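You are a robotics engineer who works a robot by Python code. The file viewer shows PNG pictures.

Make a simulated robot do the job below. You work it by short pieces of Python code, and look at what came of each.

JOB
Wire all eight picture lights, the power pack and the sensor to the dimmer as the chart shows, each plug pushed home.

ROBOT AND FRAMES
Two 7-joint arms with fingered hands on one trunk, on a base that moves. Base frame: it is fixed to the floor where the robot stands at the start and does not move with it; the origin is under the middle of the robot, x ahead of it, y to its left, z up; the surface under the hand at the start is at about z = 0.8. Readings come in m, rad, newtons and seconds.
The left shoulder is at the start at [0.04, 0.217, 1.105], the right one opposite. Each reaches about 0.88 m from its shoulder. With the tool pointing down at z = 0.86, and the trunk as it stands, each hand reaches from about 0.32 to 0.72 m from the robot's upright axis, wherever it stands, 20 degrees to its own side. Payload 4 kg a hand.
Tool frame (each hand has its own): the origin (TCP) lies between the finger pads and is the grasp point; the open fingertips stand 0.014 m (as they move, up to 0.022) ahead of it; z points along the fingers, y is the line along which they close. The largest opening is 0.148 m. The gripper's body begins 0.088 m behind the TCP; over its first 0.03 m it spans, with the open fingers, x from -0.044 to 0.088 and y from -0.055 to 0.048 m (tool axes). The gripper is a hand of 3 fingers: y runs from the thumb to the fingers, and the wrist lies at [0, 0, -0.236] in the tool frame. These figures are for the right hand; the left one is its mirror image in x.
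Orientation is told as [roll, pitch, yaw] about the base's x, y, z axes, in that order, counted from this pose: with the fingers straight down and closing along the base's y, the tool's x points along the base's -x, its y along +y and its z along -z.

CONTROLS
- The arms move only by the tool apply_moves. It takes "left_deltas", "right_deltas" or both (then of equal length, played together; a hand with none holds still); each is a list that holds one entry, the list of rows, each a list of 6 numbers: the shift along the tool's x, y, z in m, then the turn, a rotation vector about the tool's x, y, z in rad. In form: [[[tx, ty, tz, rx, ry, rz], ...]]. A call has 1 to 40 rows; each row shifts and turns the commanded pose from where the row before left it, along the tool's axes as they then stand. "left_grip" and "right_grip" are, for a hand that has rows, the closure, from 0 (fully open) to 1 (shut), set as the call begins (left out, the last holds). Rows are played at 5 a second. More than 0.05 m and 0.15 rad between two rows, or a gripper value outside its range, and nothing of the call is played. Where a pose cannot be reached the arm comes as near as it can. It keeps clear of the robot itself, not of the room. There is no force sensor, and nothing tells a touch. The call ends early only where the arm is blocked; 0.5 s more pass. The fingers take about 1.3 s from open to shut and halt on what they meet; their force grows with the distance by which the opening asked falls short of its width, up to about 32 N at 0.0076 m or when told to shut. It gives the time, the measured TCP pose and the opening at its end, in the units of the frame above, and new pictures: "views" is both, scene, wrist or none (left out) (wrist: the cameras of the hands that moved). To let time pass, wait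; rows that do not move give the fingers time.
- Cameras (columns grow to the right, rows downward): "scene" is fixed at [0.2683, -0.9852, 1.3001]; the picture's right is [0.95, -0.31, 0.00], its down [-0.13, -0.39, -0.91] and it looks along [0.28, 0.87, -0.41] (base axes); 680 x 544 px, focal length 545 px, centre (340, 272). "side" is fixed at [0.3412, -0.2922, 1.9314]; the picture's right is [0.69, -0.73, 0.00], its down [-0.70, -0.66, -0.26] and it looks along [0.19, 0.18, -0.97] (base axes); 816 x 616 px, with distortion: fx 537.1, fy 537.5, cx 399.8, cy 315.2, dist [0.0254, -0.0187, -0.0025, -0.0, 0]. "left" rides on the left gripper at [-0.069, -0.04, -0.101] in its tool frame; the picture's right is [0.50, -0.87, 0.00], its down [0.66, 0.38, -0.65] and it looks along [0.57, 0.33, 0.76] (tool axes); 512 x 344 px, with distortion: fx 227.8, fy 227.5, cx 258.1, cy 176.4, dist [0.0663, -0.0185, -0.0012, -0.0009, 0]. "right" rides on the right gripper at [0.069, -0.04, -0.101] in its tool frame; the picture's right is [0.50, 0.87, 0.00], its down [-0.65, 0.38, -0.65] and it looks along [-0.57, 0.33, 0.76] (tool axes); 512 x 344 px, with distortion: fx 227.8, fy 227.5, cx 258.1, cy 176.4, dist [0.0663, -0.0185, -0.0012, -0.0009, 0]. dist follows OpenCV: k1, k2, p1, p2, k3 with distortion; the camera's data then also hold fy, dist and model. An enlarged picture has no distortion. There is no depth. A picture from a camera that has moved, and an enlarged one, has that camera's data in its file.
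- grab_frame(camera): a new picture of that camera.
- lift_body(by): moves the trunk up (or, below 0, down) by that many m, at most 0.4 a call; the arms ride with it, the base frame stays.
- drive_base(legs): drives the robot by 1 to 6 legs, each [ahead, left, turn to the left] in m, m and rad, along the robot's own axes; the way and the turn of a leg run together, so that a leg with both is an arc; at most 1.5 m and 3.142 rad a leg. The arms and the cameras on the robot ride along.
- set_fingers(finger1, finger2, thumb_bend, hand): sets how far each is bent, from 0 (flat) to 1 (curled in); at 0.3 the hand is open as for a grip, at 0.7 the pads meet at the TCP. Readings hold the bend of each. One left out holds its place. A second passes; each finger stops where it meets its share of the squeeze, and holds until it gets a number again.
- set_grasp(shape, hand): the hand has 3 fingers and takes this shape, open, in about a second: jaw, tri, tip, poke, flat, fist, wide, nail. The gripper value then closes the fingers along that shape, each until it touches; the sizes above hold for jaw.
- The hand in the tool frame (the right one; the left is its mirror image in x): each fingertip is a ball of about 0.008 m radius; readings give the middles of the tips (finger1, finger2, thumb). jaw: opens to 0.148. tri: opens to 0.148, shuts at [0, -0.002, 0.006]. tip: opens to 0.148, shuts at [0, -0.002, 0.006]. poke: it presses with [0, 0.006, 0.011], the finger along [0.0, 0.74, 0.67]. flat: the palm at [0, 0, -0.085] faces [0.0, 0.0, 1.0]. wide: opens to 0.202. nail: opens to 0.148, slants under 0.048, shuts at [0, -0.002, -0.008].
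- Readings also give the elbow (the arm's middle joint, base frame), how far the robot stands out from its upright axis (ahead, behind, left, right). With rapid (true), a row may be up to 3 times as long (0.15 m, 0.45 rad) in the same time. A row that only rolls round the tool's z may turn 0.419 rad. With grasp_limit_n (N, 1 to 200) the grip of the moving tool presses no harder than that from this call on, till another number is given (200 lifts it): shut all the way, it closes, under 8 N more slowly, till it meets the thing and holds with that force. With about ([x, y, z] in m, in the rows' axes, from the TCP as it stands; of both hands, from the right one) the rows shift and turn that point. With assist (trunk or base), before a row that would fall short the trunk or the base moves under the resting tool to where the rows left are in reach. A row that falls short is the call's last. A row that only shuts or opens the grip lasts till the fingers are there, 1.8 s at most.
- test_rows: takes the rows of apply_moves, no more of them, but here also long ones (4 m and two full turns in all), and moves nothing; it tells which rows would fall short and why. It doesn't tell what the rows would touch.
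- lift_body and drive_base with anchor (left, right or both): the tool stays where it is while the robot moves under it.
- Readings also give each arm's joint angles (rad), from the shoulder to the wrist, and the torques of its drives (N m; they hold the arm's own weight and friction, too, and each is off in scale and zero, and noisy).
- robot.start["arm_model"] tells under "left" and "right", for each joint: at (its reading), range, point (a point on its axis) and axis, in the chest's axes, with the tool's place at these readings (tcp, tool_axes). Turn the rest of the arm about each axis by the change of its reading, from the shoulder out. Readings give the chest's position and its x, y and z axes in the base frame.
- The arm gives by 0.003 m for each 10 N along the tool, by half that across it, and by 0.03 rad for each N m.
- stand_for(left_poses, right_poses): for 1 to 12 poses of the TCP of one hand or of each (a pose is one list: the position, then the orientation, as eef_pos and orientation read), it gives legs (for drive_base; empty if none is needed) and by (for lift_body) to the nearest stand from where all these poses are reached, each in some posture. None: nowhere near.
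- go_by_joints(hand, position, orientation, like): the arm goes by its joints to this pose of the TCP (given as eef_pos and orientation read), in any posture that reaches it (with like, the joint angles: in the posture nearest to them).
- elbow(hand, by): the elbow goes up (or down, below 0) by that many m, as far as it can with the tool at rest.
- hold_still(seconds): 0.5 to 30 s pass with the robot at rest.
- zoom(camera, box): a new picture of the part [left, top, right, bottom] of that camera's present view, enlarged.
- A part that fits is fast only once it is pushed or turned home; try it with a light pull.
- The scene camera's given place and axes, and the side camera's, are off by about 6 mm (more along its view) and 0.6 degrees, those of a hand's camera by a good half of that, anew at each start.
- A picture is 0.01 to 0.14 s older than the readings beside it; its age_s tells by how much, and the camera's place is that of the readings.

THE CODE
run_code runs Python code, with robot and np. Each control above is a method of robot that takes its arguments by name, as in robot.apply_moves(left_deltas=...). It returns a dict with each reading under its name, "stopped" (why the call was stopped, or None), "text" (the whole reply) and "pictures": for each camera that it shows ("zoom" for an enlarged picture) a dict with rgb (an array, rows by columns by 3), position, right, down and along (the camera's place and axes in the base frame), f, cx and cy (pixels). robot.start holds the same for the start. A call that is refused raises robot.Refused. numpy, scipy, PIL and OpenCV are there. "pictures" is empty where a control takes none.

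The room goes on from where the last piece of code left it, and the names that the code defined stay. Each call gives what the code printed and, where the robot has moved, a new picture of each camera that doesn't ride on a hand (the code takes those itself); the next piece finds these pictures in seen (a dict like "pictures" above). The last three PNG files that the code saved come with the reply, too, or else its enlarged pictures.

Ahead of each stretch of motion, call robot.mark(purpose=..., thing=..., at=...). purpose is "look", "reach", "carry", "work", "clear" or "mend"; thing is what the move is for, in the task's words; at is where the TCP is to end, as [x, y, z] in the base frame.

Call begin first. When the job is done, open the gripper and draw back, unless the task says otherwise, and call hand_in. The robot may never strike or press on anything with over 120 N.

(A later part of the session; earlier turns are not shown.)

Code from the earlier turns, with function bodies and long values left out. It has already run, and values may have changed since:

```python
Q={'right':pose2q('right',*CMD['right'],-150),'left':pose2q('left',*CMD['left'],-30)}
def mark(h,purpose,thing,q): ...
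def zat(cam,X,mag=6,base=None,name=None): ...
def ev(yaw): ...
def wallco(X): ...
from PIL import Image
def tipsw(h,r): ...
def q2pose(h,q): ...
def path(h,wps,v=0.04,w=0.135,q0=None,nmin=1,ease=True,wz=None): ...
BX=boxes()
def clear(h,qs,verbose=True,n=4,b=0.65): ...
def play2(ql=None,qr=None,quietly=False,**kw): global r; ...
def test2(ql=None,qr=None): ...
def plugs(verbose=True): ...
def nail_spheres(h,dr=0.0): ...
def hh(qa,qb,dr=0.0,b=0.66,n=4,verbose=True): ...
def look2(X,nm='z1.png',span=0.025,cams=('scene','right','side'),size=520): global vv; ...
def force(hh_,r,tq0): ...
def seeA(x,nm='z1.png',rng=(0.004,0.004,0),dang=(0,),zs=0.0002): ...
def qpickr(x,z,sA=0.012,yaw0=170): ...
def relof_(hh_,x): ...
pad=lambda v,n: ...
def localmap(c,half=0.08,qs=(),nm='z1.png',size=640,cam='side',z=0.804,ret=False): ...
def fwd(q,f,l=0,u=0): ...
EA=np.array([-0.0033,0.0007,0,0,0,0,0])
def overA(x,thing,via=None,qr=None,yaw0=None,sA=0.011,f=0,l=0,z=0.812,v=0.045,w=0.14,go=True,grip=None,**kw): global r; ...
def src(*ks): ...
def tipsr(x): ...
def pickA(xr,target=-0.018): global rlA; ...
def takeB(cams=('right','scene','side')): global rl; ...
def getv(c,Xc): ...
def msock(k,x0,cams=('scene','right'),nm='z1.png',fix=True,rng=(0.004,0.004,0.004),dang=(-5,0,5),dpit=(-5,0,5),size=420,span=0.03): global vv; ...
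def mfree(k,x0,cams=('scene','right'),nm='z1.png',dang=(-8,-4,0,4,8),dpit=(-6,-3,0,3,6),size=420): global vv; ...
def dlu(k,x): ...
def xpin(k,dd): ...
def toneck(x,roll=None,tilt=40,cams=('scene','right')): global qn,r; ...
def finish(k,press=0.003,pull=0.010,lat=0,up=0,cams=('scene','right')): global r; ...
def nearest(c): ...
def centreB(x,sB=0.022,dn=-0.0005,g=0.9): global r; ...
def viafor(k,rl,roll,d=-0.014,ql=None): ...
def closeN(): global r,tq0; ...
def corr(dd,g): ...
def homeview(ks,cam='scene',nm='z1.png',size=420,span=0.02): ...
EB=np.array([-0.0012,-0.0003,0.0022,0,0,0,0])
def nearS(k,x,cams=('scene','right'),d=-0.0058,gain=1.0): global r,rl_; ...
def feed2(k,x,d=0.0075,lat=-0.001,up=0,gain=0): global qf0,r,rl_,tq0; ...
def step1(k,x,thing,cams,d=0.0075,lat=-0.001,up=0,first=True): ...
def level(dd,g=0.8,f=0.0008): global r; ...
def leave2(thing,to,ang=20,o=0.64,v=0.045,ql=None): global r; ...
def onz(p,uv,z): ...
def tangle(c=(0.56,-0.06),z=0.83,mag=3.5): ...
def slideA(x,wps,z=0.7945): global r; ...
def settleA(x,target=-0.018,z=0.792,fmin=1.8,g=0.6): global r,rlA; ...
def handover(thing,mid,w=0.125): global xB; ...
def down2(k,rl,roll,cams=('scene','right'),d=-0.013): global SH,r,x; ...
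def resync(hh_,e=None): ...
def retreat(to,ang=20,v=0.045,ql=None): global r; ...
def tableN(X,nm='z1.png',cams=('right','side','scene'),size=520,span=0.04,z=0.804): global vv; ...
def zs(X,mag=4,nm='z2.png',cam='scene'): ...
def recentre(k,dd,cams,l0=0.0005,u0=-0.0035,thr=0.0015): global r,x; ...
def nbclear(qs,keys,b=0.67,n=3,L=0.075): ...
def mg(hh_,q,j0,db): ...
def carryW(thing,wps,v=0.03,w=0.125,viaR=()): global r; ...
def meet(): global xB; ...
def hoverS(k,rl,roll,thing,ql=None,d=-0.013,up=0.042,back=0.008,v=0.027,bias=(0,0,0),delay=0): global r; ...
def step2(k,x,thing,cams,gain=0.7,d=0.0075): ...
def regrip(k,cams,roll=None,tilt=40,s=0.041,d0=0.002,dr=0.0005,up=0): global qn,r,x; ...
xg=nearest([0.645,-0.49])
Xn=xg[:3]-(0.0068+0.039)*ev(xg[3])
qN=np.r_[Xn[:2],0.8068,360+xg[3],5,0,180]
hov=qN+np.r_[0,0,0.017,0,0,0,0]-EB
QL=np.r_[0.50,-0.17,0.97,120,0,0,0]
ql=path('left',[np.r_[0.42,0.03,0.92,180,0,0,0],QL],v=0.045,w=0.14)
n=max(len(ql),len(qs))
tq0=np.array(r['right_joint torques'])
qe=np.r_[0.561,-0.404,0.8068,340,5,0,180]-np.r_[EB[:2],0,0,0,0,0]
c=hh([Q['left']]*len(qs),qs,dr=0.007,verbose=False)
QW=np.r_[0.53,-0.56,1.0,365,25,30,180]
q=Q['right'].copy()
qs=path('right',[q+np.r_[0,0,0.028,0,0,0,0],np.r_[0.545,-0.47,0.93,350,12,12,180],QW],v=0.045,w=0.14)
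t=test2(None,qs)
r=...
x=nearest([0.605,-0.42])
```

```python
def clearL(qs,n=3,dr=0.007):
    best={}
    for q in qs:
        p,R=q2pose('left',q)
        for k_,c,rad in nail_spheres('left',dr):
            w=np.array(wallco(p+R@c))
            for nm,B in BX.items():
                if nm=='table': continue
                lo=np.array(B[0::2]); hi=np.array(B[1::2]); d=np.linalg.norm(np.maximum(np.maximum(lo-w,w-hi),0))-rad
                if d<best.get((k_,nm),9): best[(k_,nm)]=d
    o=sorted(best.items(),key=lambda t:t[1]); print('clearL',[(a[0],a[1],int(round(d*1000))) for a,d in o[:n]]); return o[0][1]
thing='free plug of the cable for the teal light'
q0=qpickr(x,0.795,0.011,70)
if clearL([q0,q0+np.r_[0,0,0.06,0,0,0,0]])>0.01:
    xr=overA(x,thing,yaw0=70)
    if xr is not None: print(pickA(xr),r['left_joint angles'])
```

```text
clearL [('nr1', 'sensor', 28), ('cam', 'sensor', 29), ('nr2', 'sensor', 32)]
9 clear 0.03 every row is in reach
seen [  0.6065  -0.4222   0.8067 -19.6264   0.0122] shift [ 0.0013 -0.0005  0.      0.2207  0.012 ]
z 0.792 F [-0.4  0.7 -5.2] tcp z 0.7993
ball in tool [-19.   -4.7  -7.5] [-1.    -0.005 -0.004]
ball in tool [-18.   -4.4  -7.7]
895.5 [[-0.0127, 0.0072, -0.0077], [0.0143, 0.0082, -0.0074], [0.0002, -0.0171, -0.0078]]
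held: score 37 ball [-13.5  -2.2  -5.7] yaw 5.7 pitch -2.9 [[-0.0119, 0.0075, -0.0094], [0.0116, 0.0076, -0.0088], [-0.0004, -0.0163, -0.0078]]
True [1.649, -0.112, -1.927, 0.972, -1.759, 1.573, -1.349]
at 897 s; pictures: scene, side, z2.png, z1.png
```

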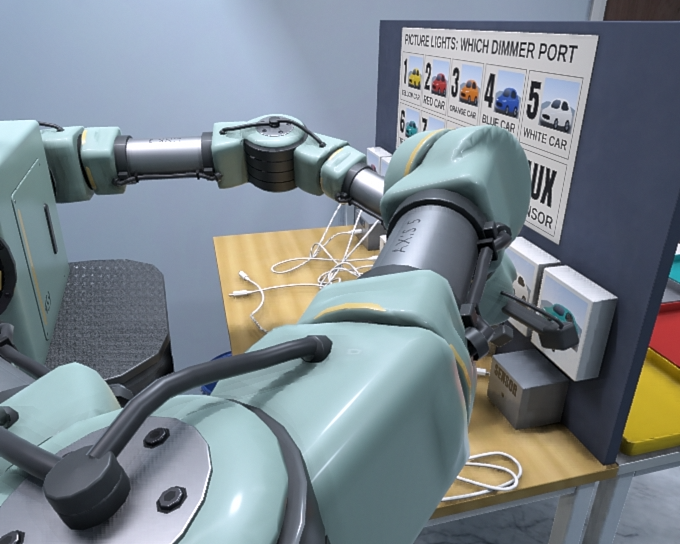

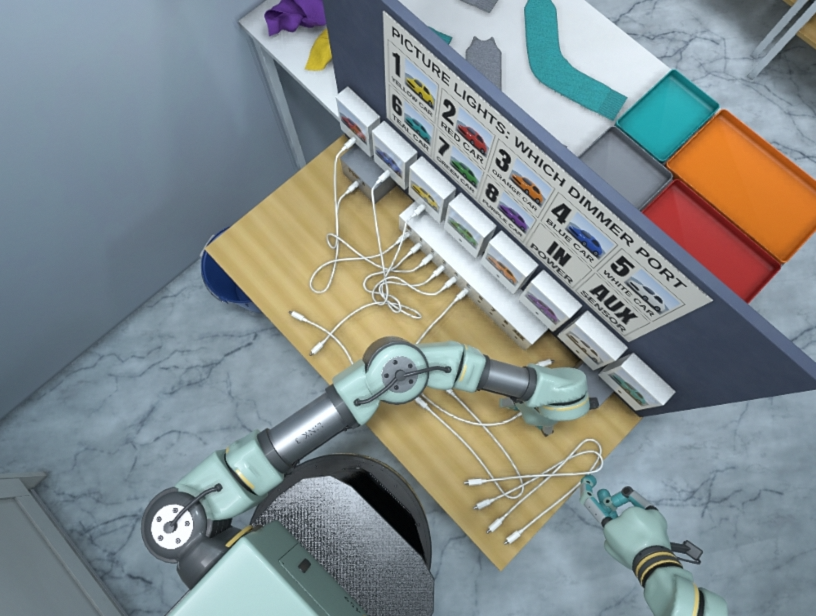

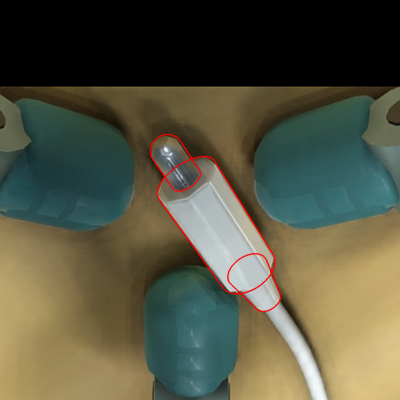

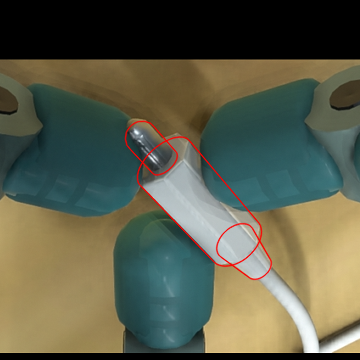

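```python
xt=np.r_[0.415,0.185,0.8067,105,0]; qt=qpickr(xt,0.795,0.011,200)-EA
ql=path('left',[np.r_[0.565,-0.395,0.89,75,0,0,0],np.r_[0.52,-0.30,0.99,105,0,0,0],np.r_[0.46,-0.12,1.02,155,0,0,0],np.r_[0.425,0.03,0.96,185,0,0,0]],v=0.035,w=0.13); t=test2(ql,None); print(len(ql),t[:200]); clearL(ql)
if 'every row' in t:
    mark('left','carry',thing,qt); r=play2(ql,None,quietly=True); print(r['left_fingertips']); localmap([0.54,-0.18],0.27,size=900)
```

```text
20 every row is in reach
clearL [('nr1', 'sensor', 30), ('nr2', 'sensor', 41), ('cam', 'lights', 42)]
[[-0.0119, 0.0075, -0.0094], [0.0118, 0.0073, -0.0078], [0.0001, -0.0173, -0.0092]]
at 902 s; pictures: scene, side, z1.png
```

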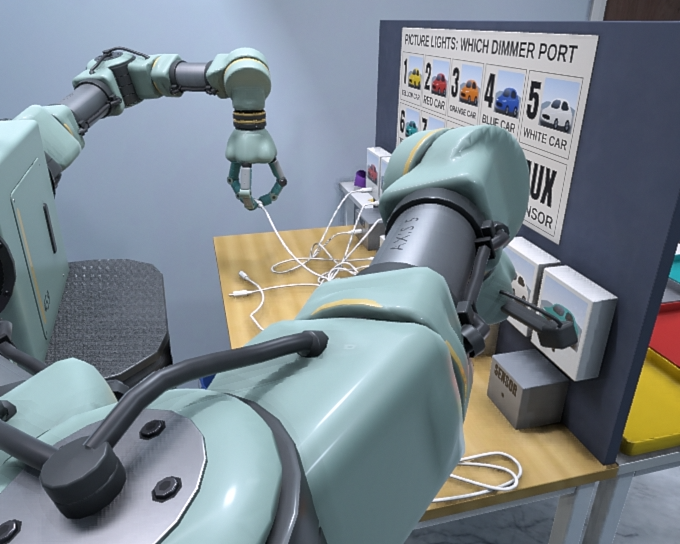

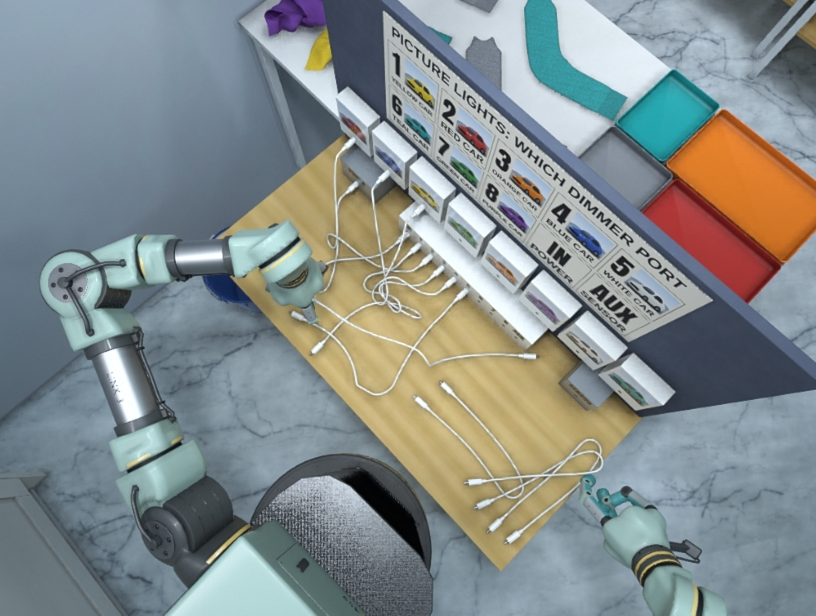

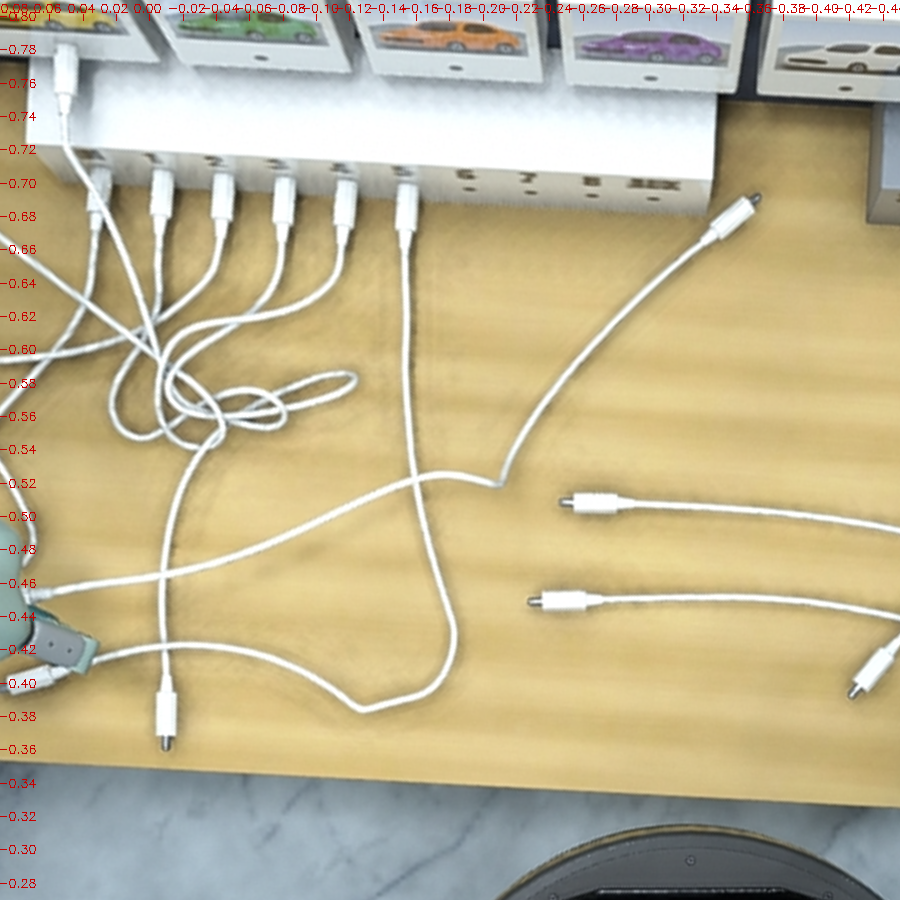

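```python
ql=path('left',[np.r_[0.412,0.12,0.91,192,0,0,0],qt+np.r_[0,0,0.035,0,0,0,0]],v=0.03,w=0.13); t=test2(ql,None); print(len(ql),t[:200])
if 'every row' in t: r=play2(ql,None,quietly=True); print(r['left_fingertips']); PL=plugs()
```

```text
8 every row is in reach
[[-0.0119, 0.0075, -0.0094], [0.0111, 0.0069, -0.0092], [0.0001, -0.0173, -0.0092]]
0 [0.3956 0.0886] 105.5
1 [0.7137 0.027 ] -5.2
2 [ 0.7122 -0.01  ] -4.0
3 [ 0.3617 -0.0119] 179.3
4 [ 0.3301 -0.0299] -74.4
5 [ 0.7098 -0.0464] -3.3
6 [ 0.7078 -0.0831] -3.5
7 [ 0.7061 -0.12  ] -4.7
8 [ 0.7037 -0.1565] -3.1
9 [ 0.4484 -0.2301] 92.0
10 [ 0.508  -0.2487] 89.1
11 [ 0.6518 -0.3207] -59.6
12 [ 0.3933 -0.4222] 139.0
13 [ 0.37   -0.4668] 155.9
14 [ 0.3548 -0.5145] 172.6
15 [ 0.3632 -0.5529] 167.7
at 904 s; pictures: scene, side, z1.png
```

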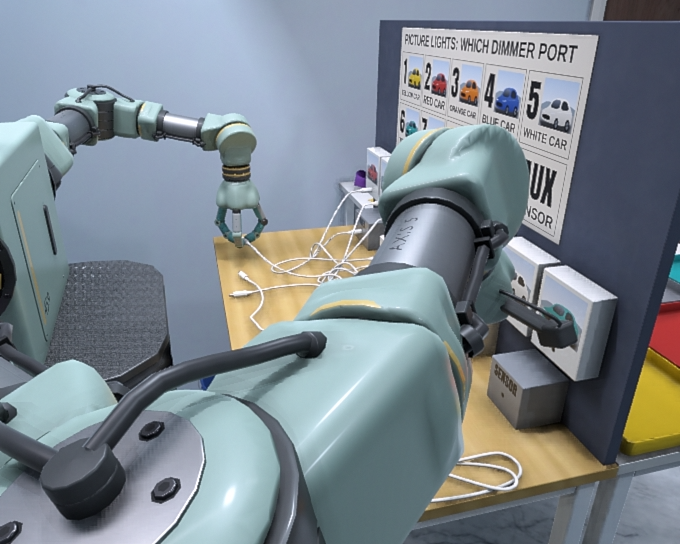

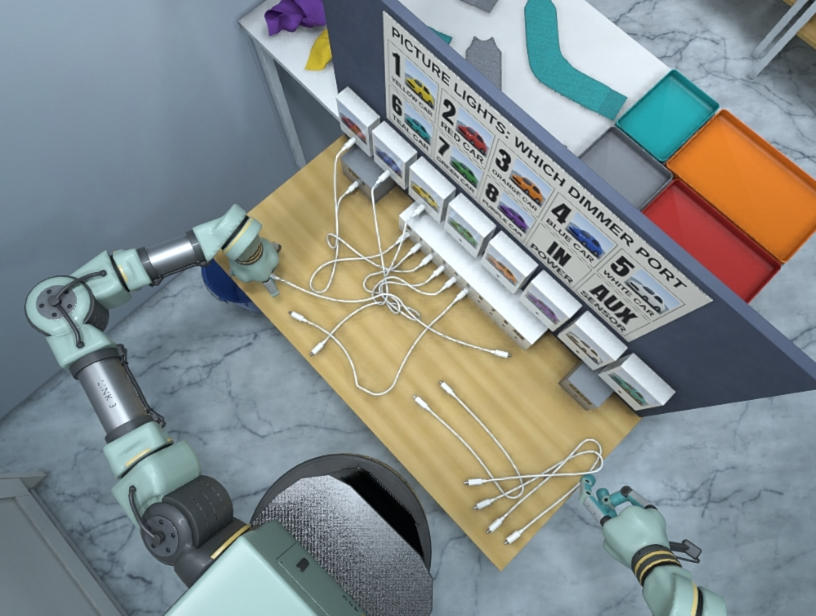

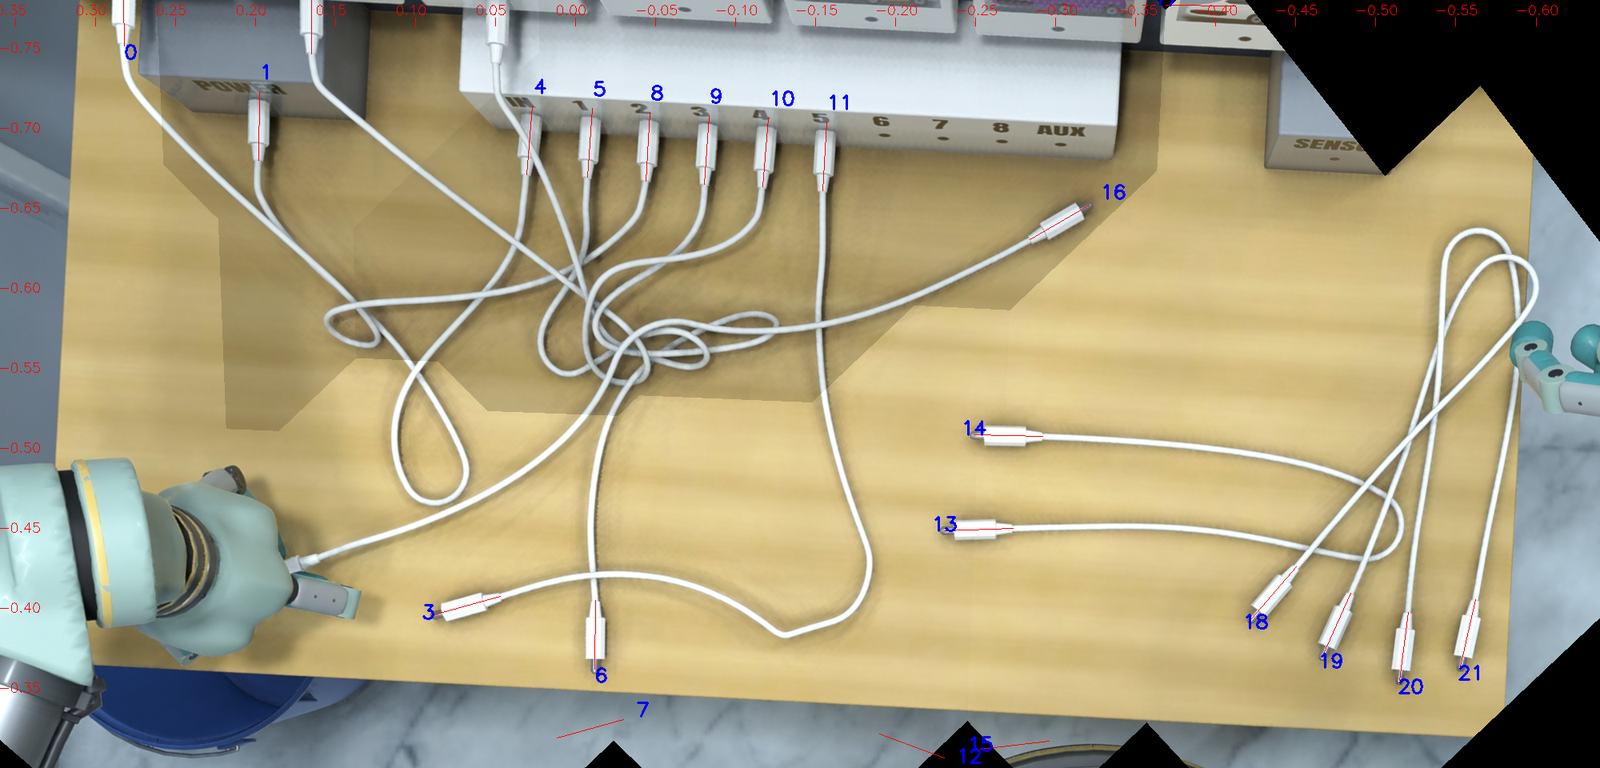

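```python
ql=path('left',[np.r_[0.385,0.14,0.95,200,0,0,0],np.r_[0.30,0.07,1.04,220,0,0,0]],v=0.035,w=0.13); t=test2(ql,None); print(len(ql),t[:200])
if 'every row' in t: r=play2(ql,None,quietly=True); print(r['left_fingertips']); PL=plugs()
```

```text
9 every row is in reach
[[-0.0122, 0.0068, -0.0088], [0.0118, 0.0054, -0.0089], [0.0001, -0.0173, -0.0092]]
0 [0.3963 0.0881] 104.0
1 [0.3385 0.0331] 72.0
2 [0.7138 0.0271] -5.1
3 [ 0.712 -0.01 ] -4.0
4 [ 0.3622 -0.0117] -179.7
5 [ 0.7098 -0.0463] -3.2
6 [ 0.7078 -0.0831] -3.5
7 [ 0.706 -0.12 ] -4.7
8 [ 0.7037 -0.1565] -3.1
9 [ 0.5771 -0.2173] -52.0
10 [ 0.4485 -0.2301] 92.0
11 [ 0.508  -0.2487] 89.1
12 [ 0.3932 -0.4222] 139.1
13 [ 0.37   -0.4668] 156.0
14 [ 0.3548 -0.5145] 172.6
15 [ 0.3633 -0.5529] 167.7
at 907 s; pictures: scene, side, z1.png
```

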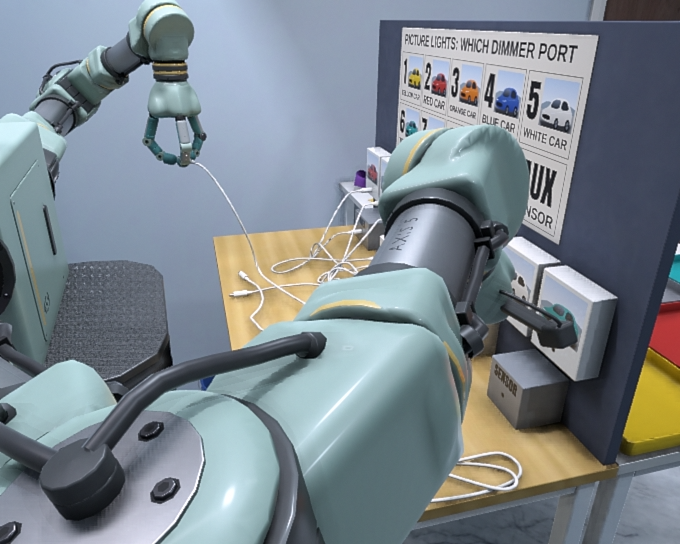

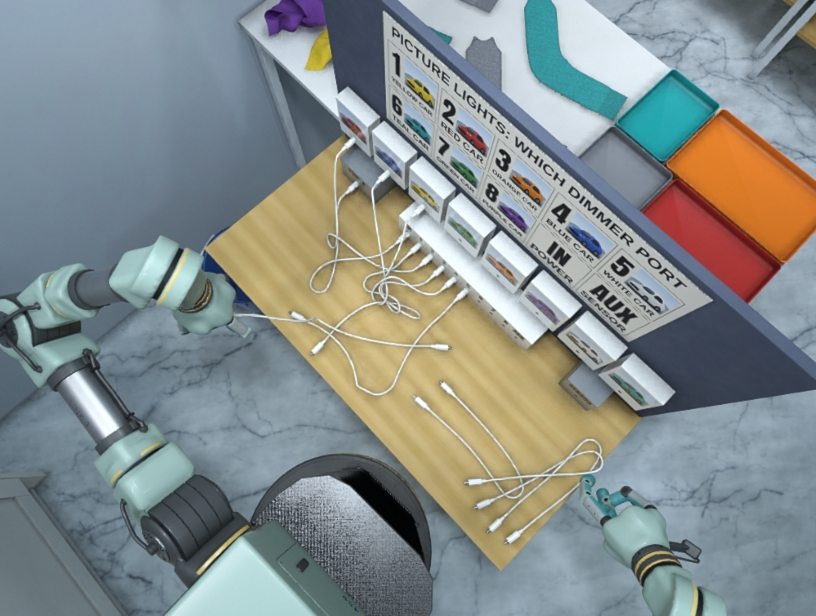

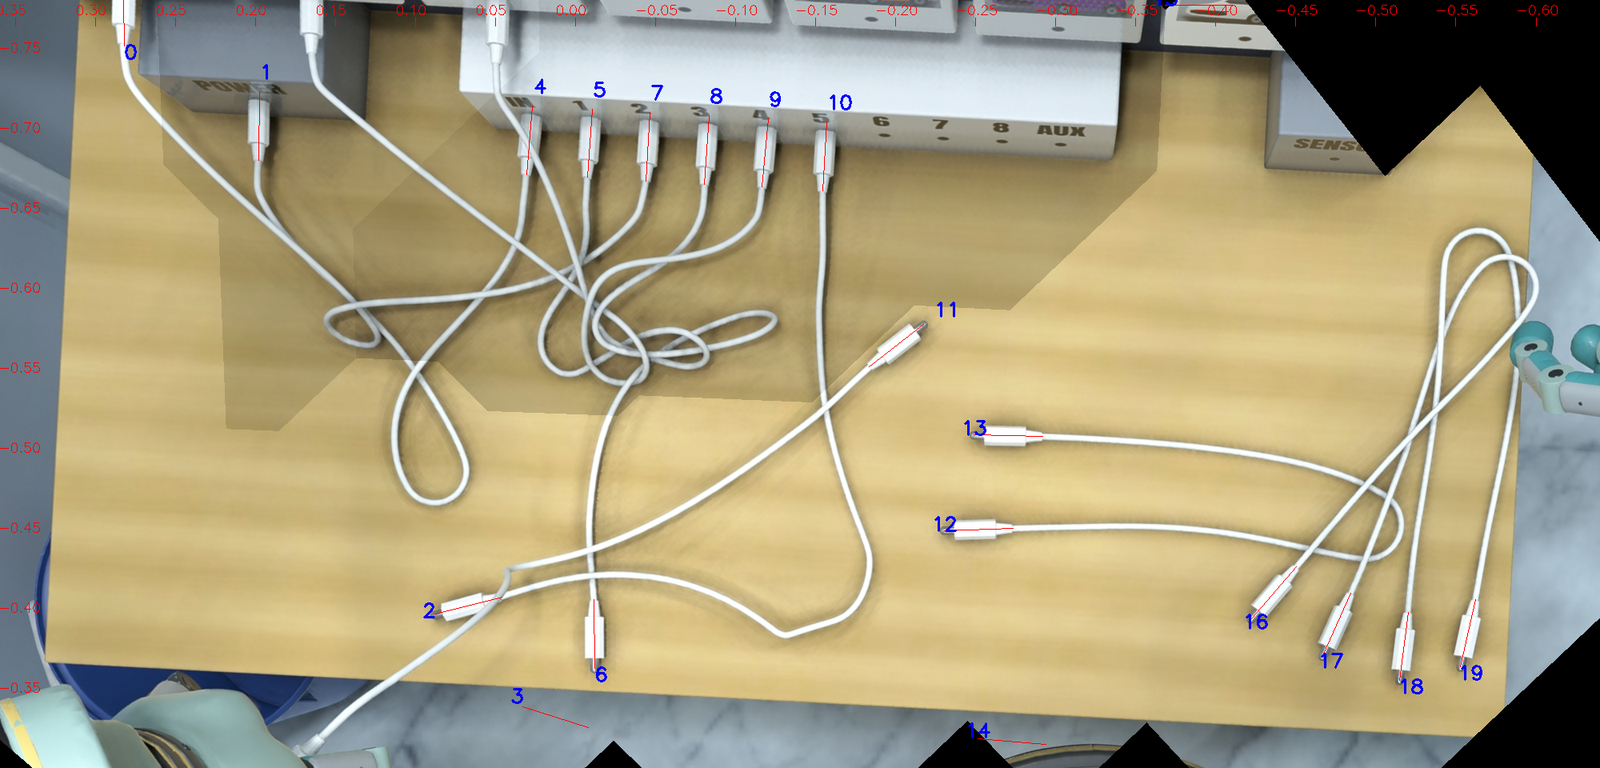

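```python
xt=np.r_[0.42,0.205,0.8067,100,0]; qt=qpickr(xt,0.795,0.011,200)-EA
ql=path('left',[np.r_[0.385,0.155,0.925,200,0,0,0],qt+np.r_[0,0,0.015,0,0,0,0]],v=0.035,w=0.13); t=test2(ql,None); print(len(ql),t[:200])
if 'every row' in t: r=play2(ql,None,quietly=True); print(r['left_fingertips']); PL=plugs()
```

```text
10 every row is in reach
[[-0.0122, 0.0068, -0.0088], [0.0118, 0.0054, -0.0089], [0.0001, -0.0173, -0.0092]]
0 [0.4076 0.1952] 84.4
1 [0.3957 0.0886] 104.6
2 [0.7137 0.0271] -5.1
3 [ 0.7121 -0.01  ] -4.0
4 [ 0.3622 -0.0117] -179.6
5 [ 0.3307 -0.027 ] -67.4
6 [ 0.7098 -0.0463] -3.2
7 [ 0.7078 -0.083 ] -3.4
8 [ 0.706  -0.1201] -4.8
9 [ 0.7038 -0.1565] -3.1
10 [ 0.5848 -0.2102] -47.7
11 [ 0.4484 -0.23  ] 92.2
12 [ 0.508  -0.2487] 89.1
13 [ 0.3932 -0.4222] 139.0
14 [ 0.37   -0.4668] 156.1
15 [ 0.3549 -0.5146] 172.6
16 [ 0.3632 -0.5529] 167.7
at 909 s; pictures: scene, side, z1.png
```

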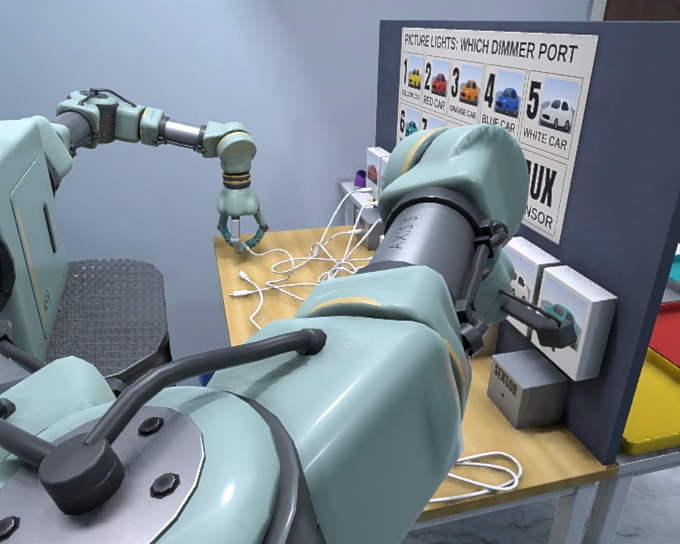

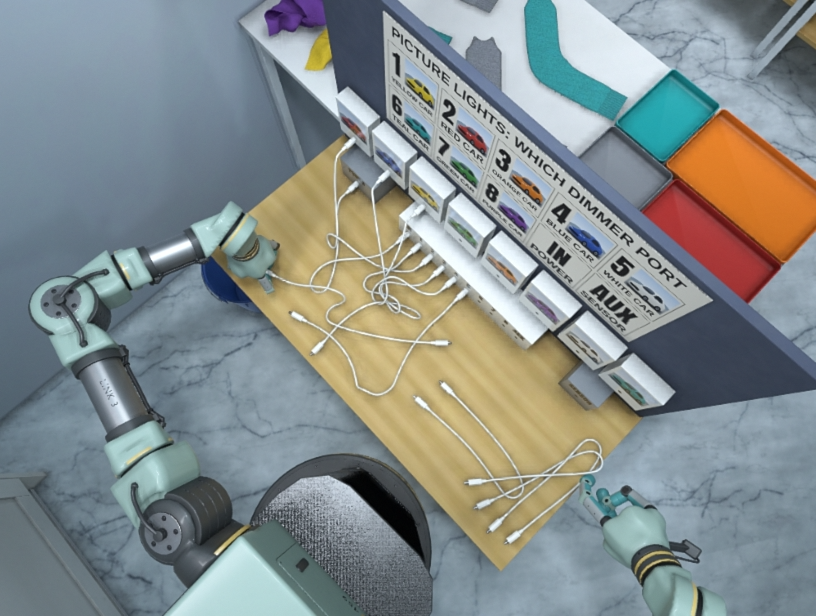

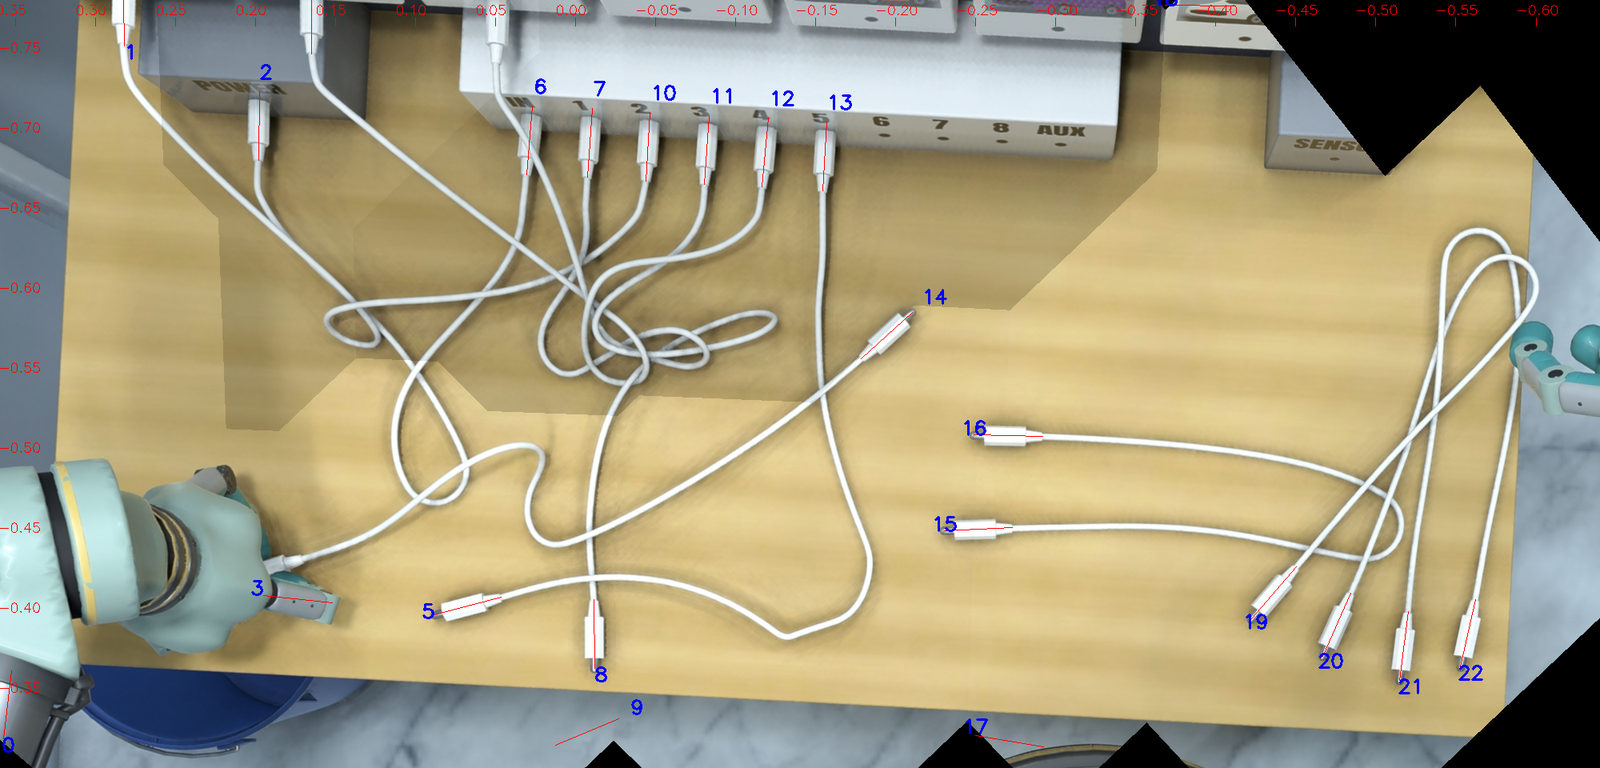

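```python
qd=qt.copy(); qd[2]=0.793
r=play2([fwd(qd,0,0,0.003),qd],None,quietly=True); print(r['left_eef_pos'])
mark('left','clear',thing,qd+np.r_[0,0,0.06,0,0,0,0])
r=play2([qd],None,quietly=True,left_grip=0.81); r=play2([fwd(qd,0,0,0.01),fwd(qd,0,0,0.035)],None,quietly=True); print(r['left_fingertips'])
PL=plugs(False); x=nearest([0.585,-0.21]); print(x); q0=qpickr(x,0.8,0.011,40)
localmap(x[:2],0.09,[q0,fwd(q0,0.028,0)],size=560,nm='z3.png'); clearL([fwd(q0,0.028,0),q0])
p=zat('left',xt[:3]-0.02*ev(xt[3]),1.3); Image.fromarray(p['rgb']).save('z2.png')
```

```text
[0.4192, 0.1906, 0.8029]
[[-0.0192, 0.0107, -0.0076], [0.0192, 0.0111, -0.0087], [0.0002, -0.0215, -0.0081]]
[  0.5876  -0.2133   0.8067 -55.2554  -0.0004]
clearL [('nr1', 'dimmer', 22), ('nr2', 'dimmer', 28), ('nr0', 'dimmer', 40)]
at 912 s; pictures: scene, side, z1.png, z3.png, z2.png
```

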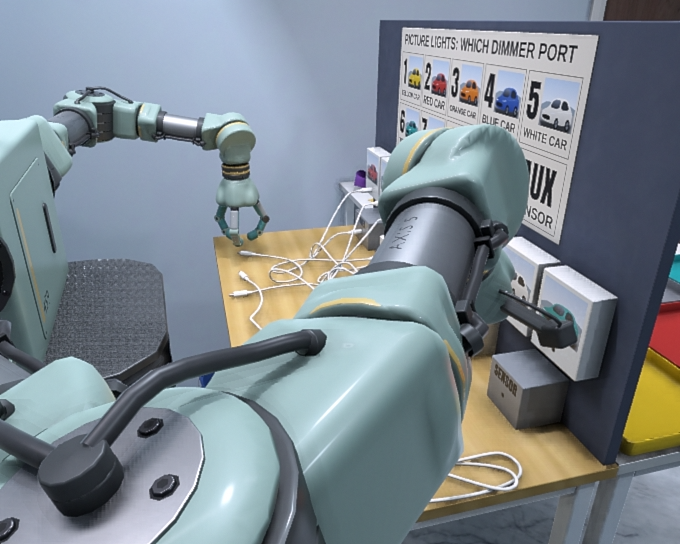

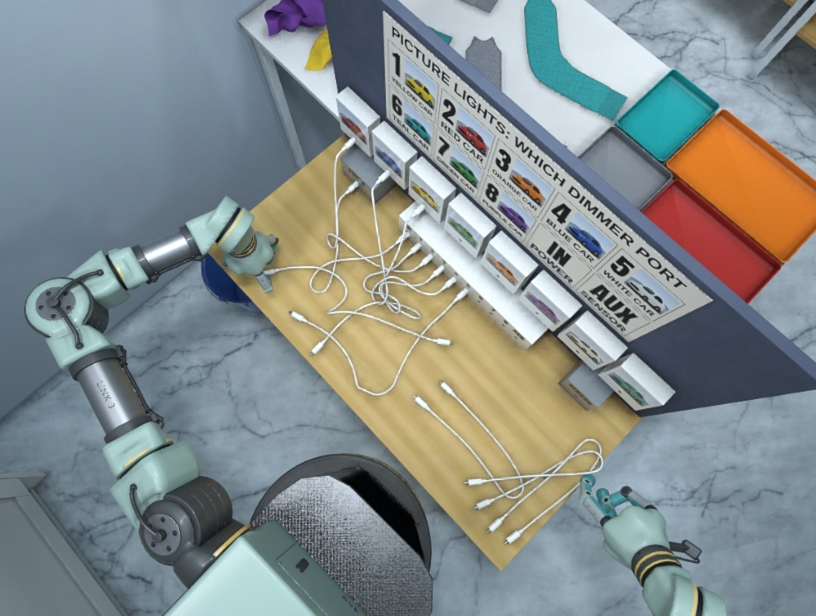

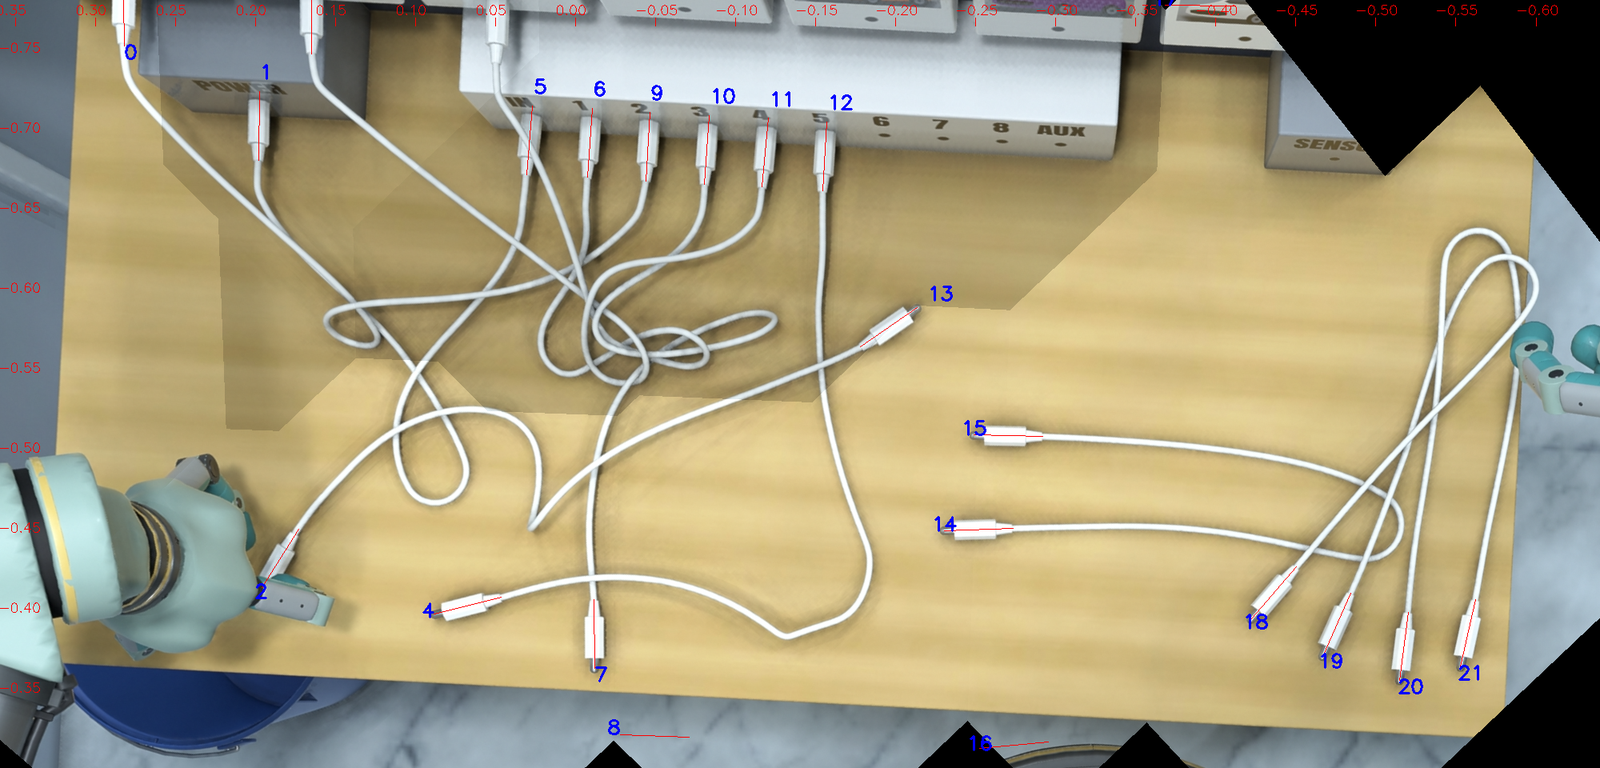

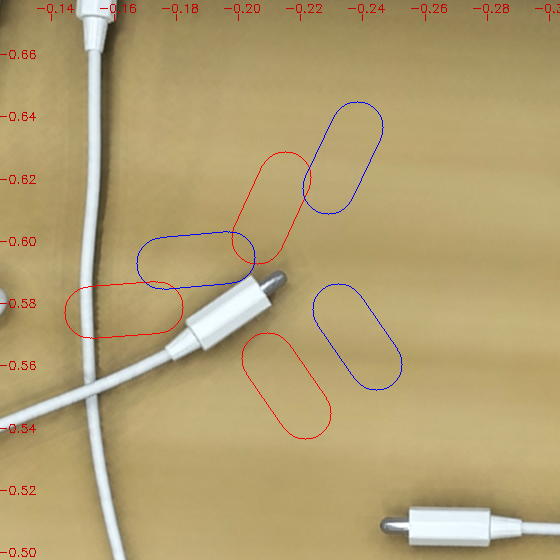

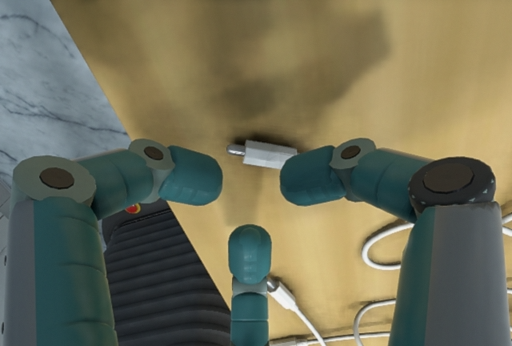

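```python
thing='plug for port 6 (teal light)'
xr=overA(x,thing,via=[np.r_[0.43,0.13,0.93,170,0,0,0],np.r_[0.50,-0.10,0.95,85,0,0,0]],yaw0=40,f=0.022,l=0.001,z=0.808,v=0.05,w=0.145)
print(r['left_joint angles']); p=zat('left',xr[:3]-0.02*ev(xr[3]),1.5); Image.fromarray(p['rgb']).save('z2.png')
```

```text
20 clear 0.03 every row is in reach
seen [  0.5892  -0.2142   0.8067 -55.3202   0.0051] shift [ 0.0016 -0.0009  0.     -0.0648  0.0055]
[1.691, 0.391, -1.96, 1.386, -1.826, 1.496, -2.023]
at 918 s; pictures: scene, side, z1.png, z2.png
```

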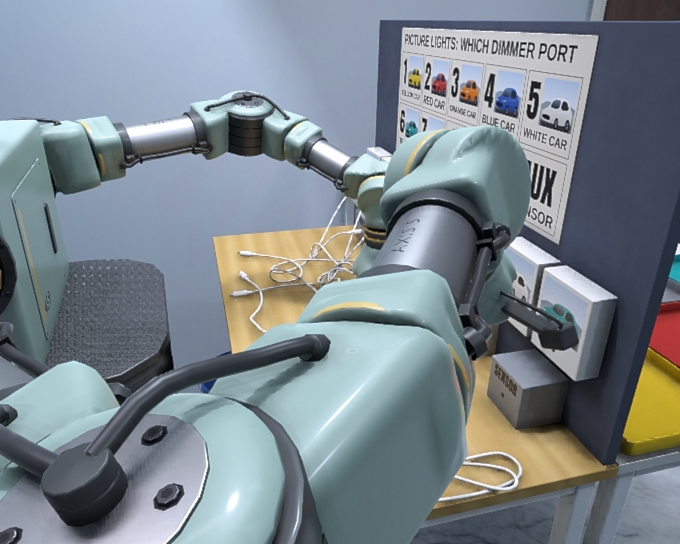

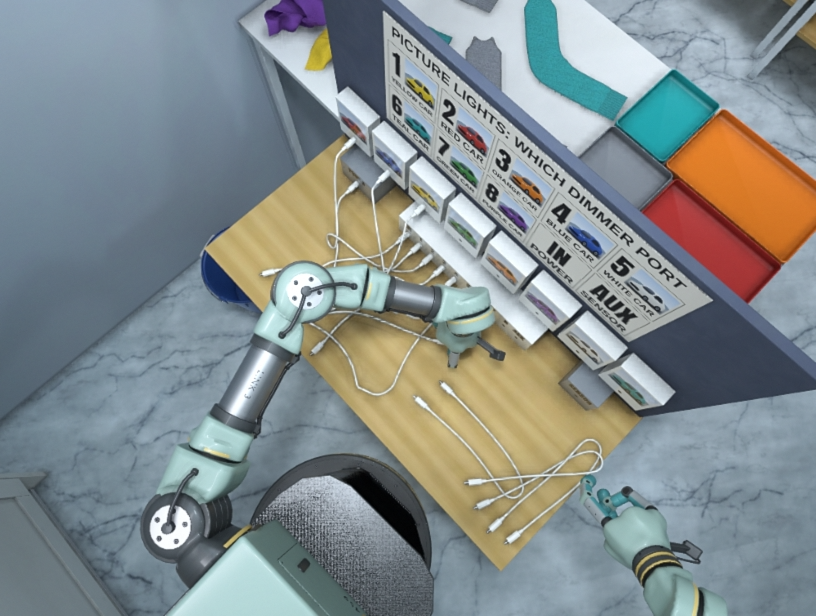

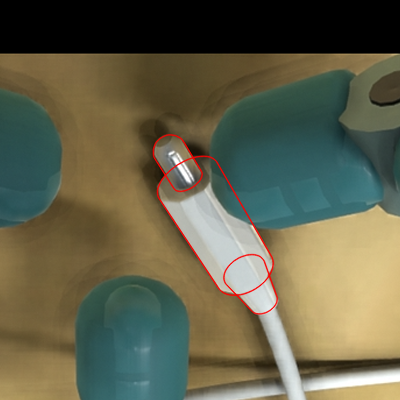

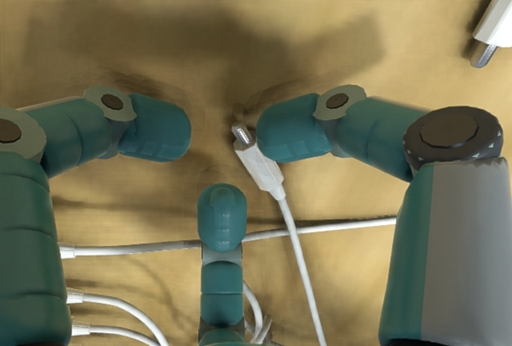

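```python
xr=slideA(xr,[(0.020,0.001),(0.011,0.001),(0.003,0.001),(-0.003,0.001),(0,0)],z=0.7942)
```

```text
[-0.1 -0.6 -0.3] [0.5817, -0.1975, 0.8032]
[  0.5877  -0.2156   0.8067 -62.9882   0.0058] (array([-0.0183, -0.0055, -0.0036]), array([-0.9903, -0.1389, -0.0057]))
at 919 s; pictures: scene, side, z1.png, z2.png
```

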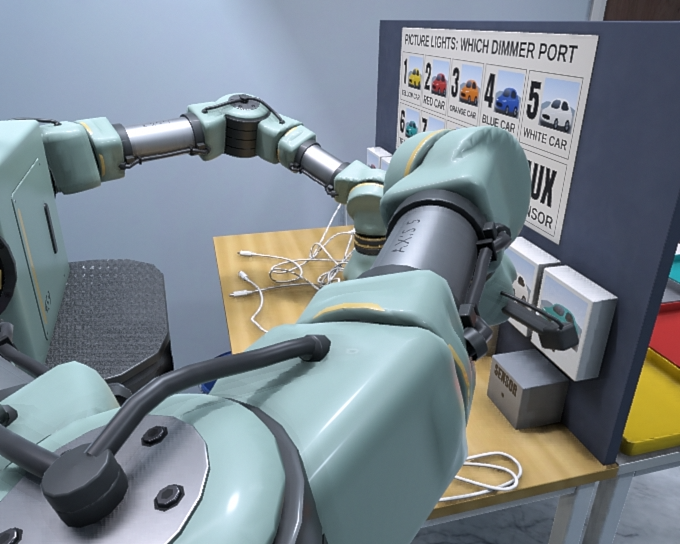

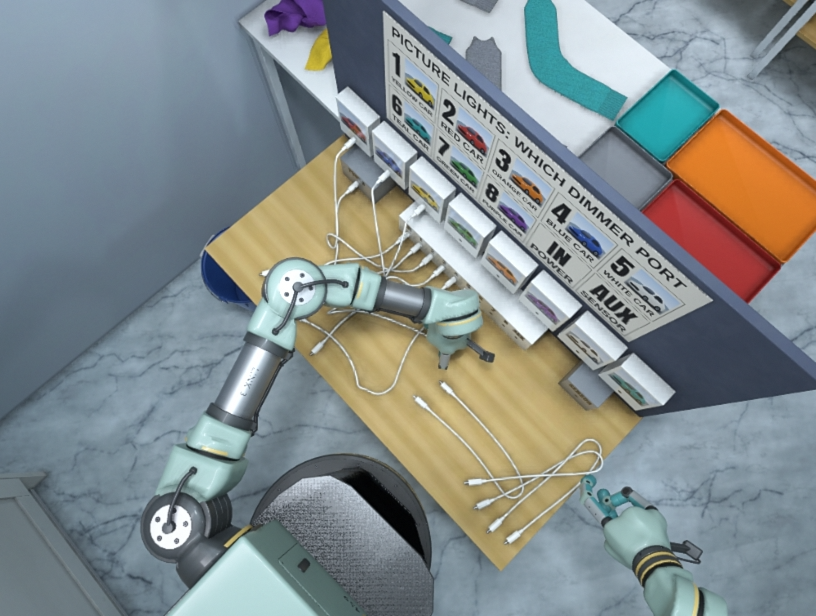

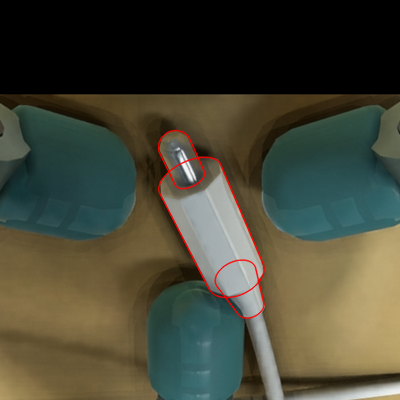

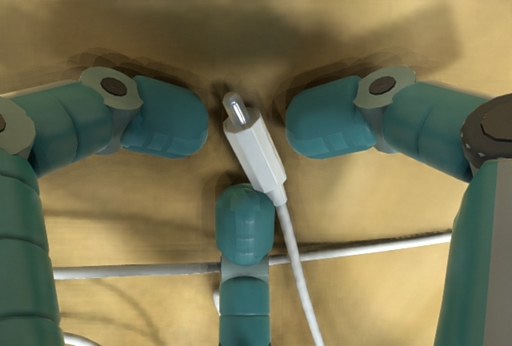

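```python
print(settleA(xr))
```

```text
z 0.792 F [ 0.8 -0.1 -1.6] tcp z 0.8
z 0.791 F [ 0.8 -0.7 -3.3] tcp z 0.7999
ball in tool [-18.8  -3.5  -6.9] [-1.   -0.05 -0.  ]
921.6 [[-0.0127, 0.008, -0.0078], [0.0164, 0.0091, -0.0085], [0.0, -0.0169, -0.0081]]
held: score 28 ball [-20.8  -7.1  -5.4] yaw -9.4 pitch -0.8 [[-0.0106, 0.0057, -0.0097], [0.0123, 0.0088, -0.0094], [0.0002, -0.0167, -0.0086]]
True
at 923 s; pictures: scene, side, z2.png, z1.png
```

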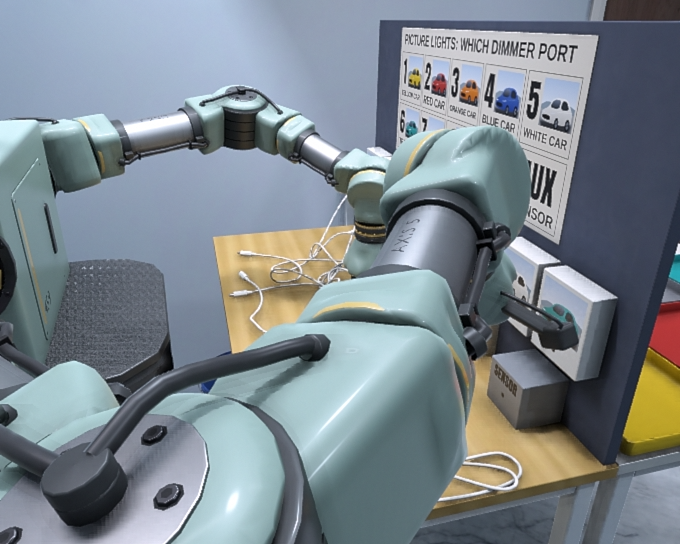

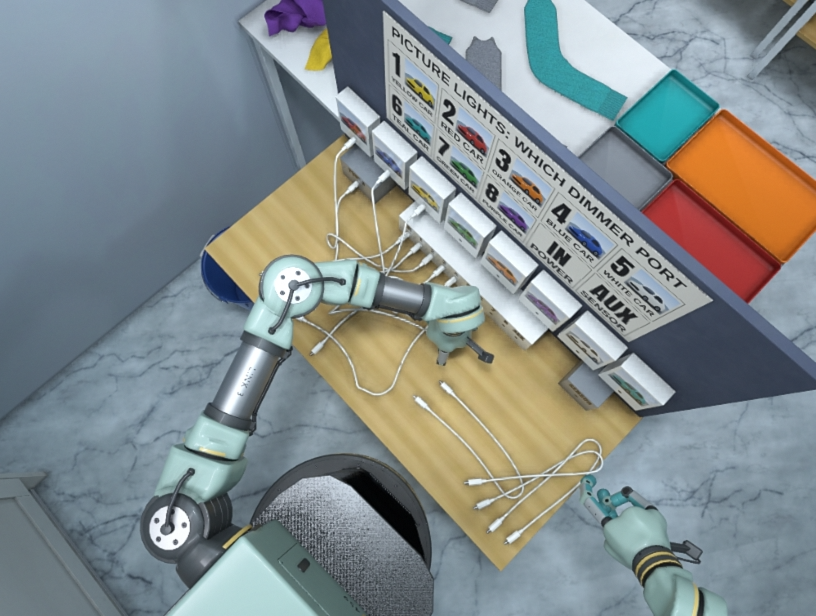

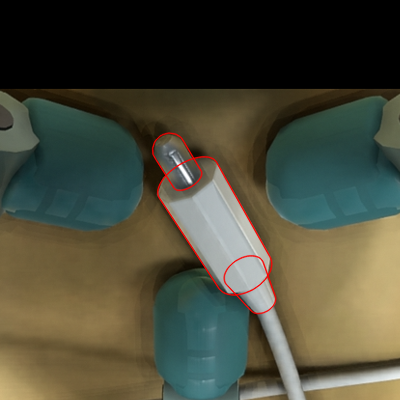

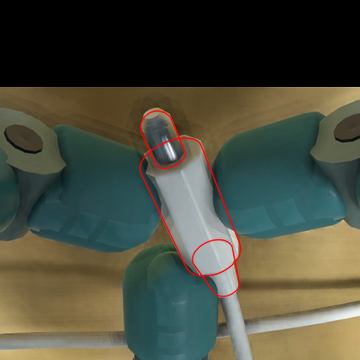

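```python
mark('left','mend',thing,Q['left']); q=Q['left'].copy(); q[2]=0.7925
r=play2([fwd(q,0,0,0.012),fwd(q,0,0,0.003),q],None,quietly=True); r=play2([q],None,quietly=True,left_grip=0.81)
xr=seeA(xr,rng=(0.006,0.006,0),dang=(-12,-8,-4,0,4,8)); a=relof_('left',xr); print(xr,(a[0]*1000).round(1),a[1].round(2),r['left_eef_pos'])
```

```text
[  0.5877  -0.2189   0.8067 -69.5855   0.0046] [-22.1  -7.9  -6.3] [-0.99 -0.17 -0.01] [0.5834, -0.1958, 0.8005]
at 925 s; pictures: scene, side, z1.png
```

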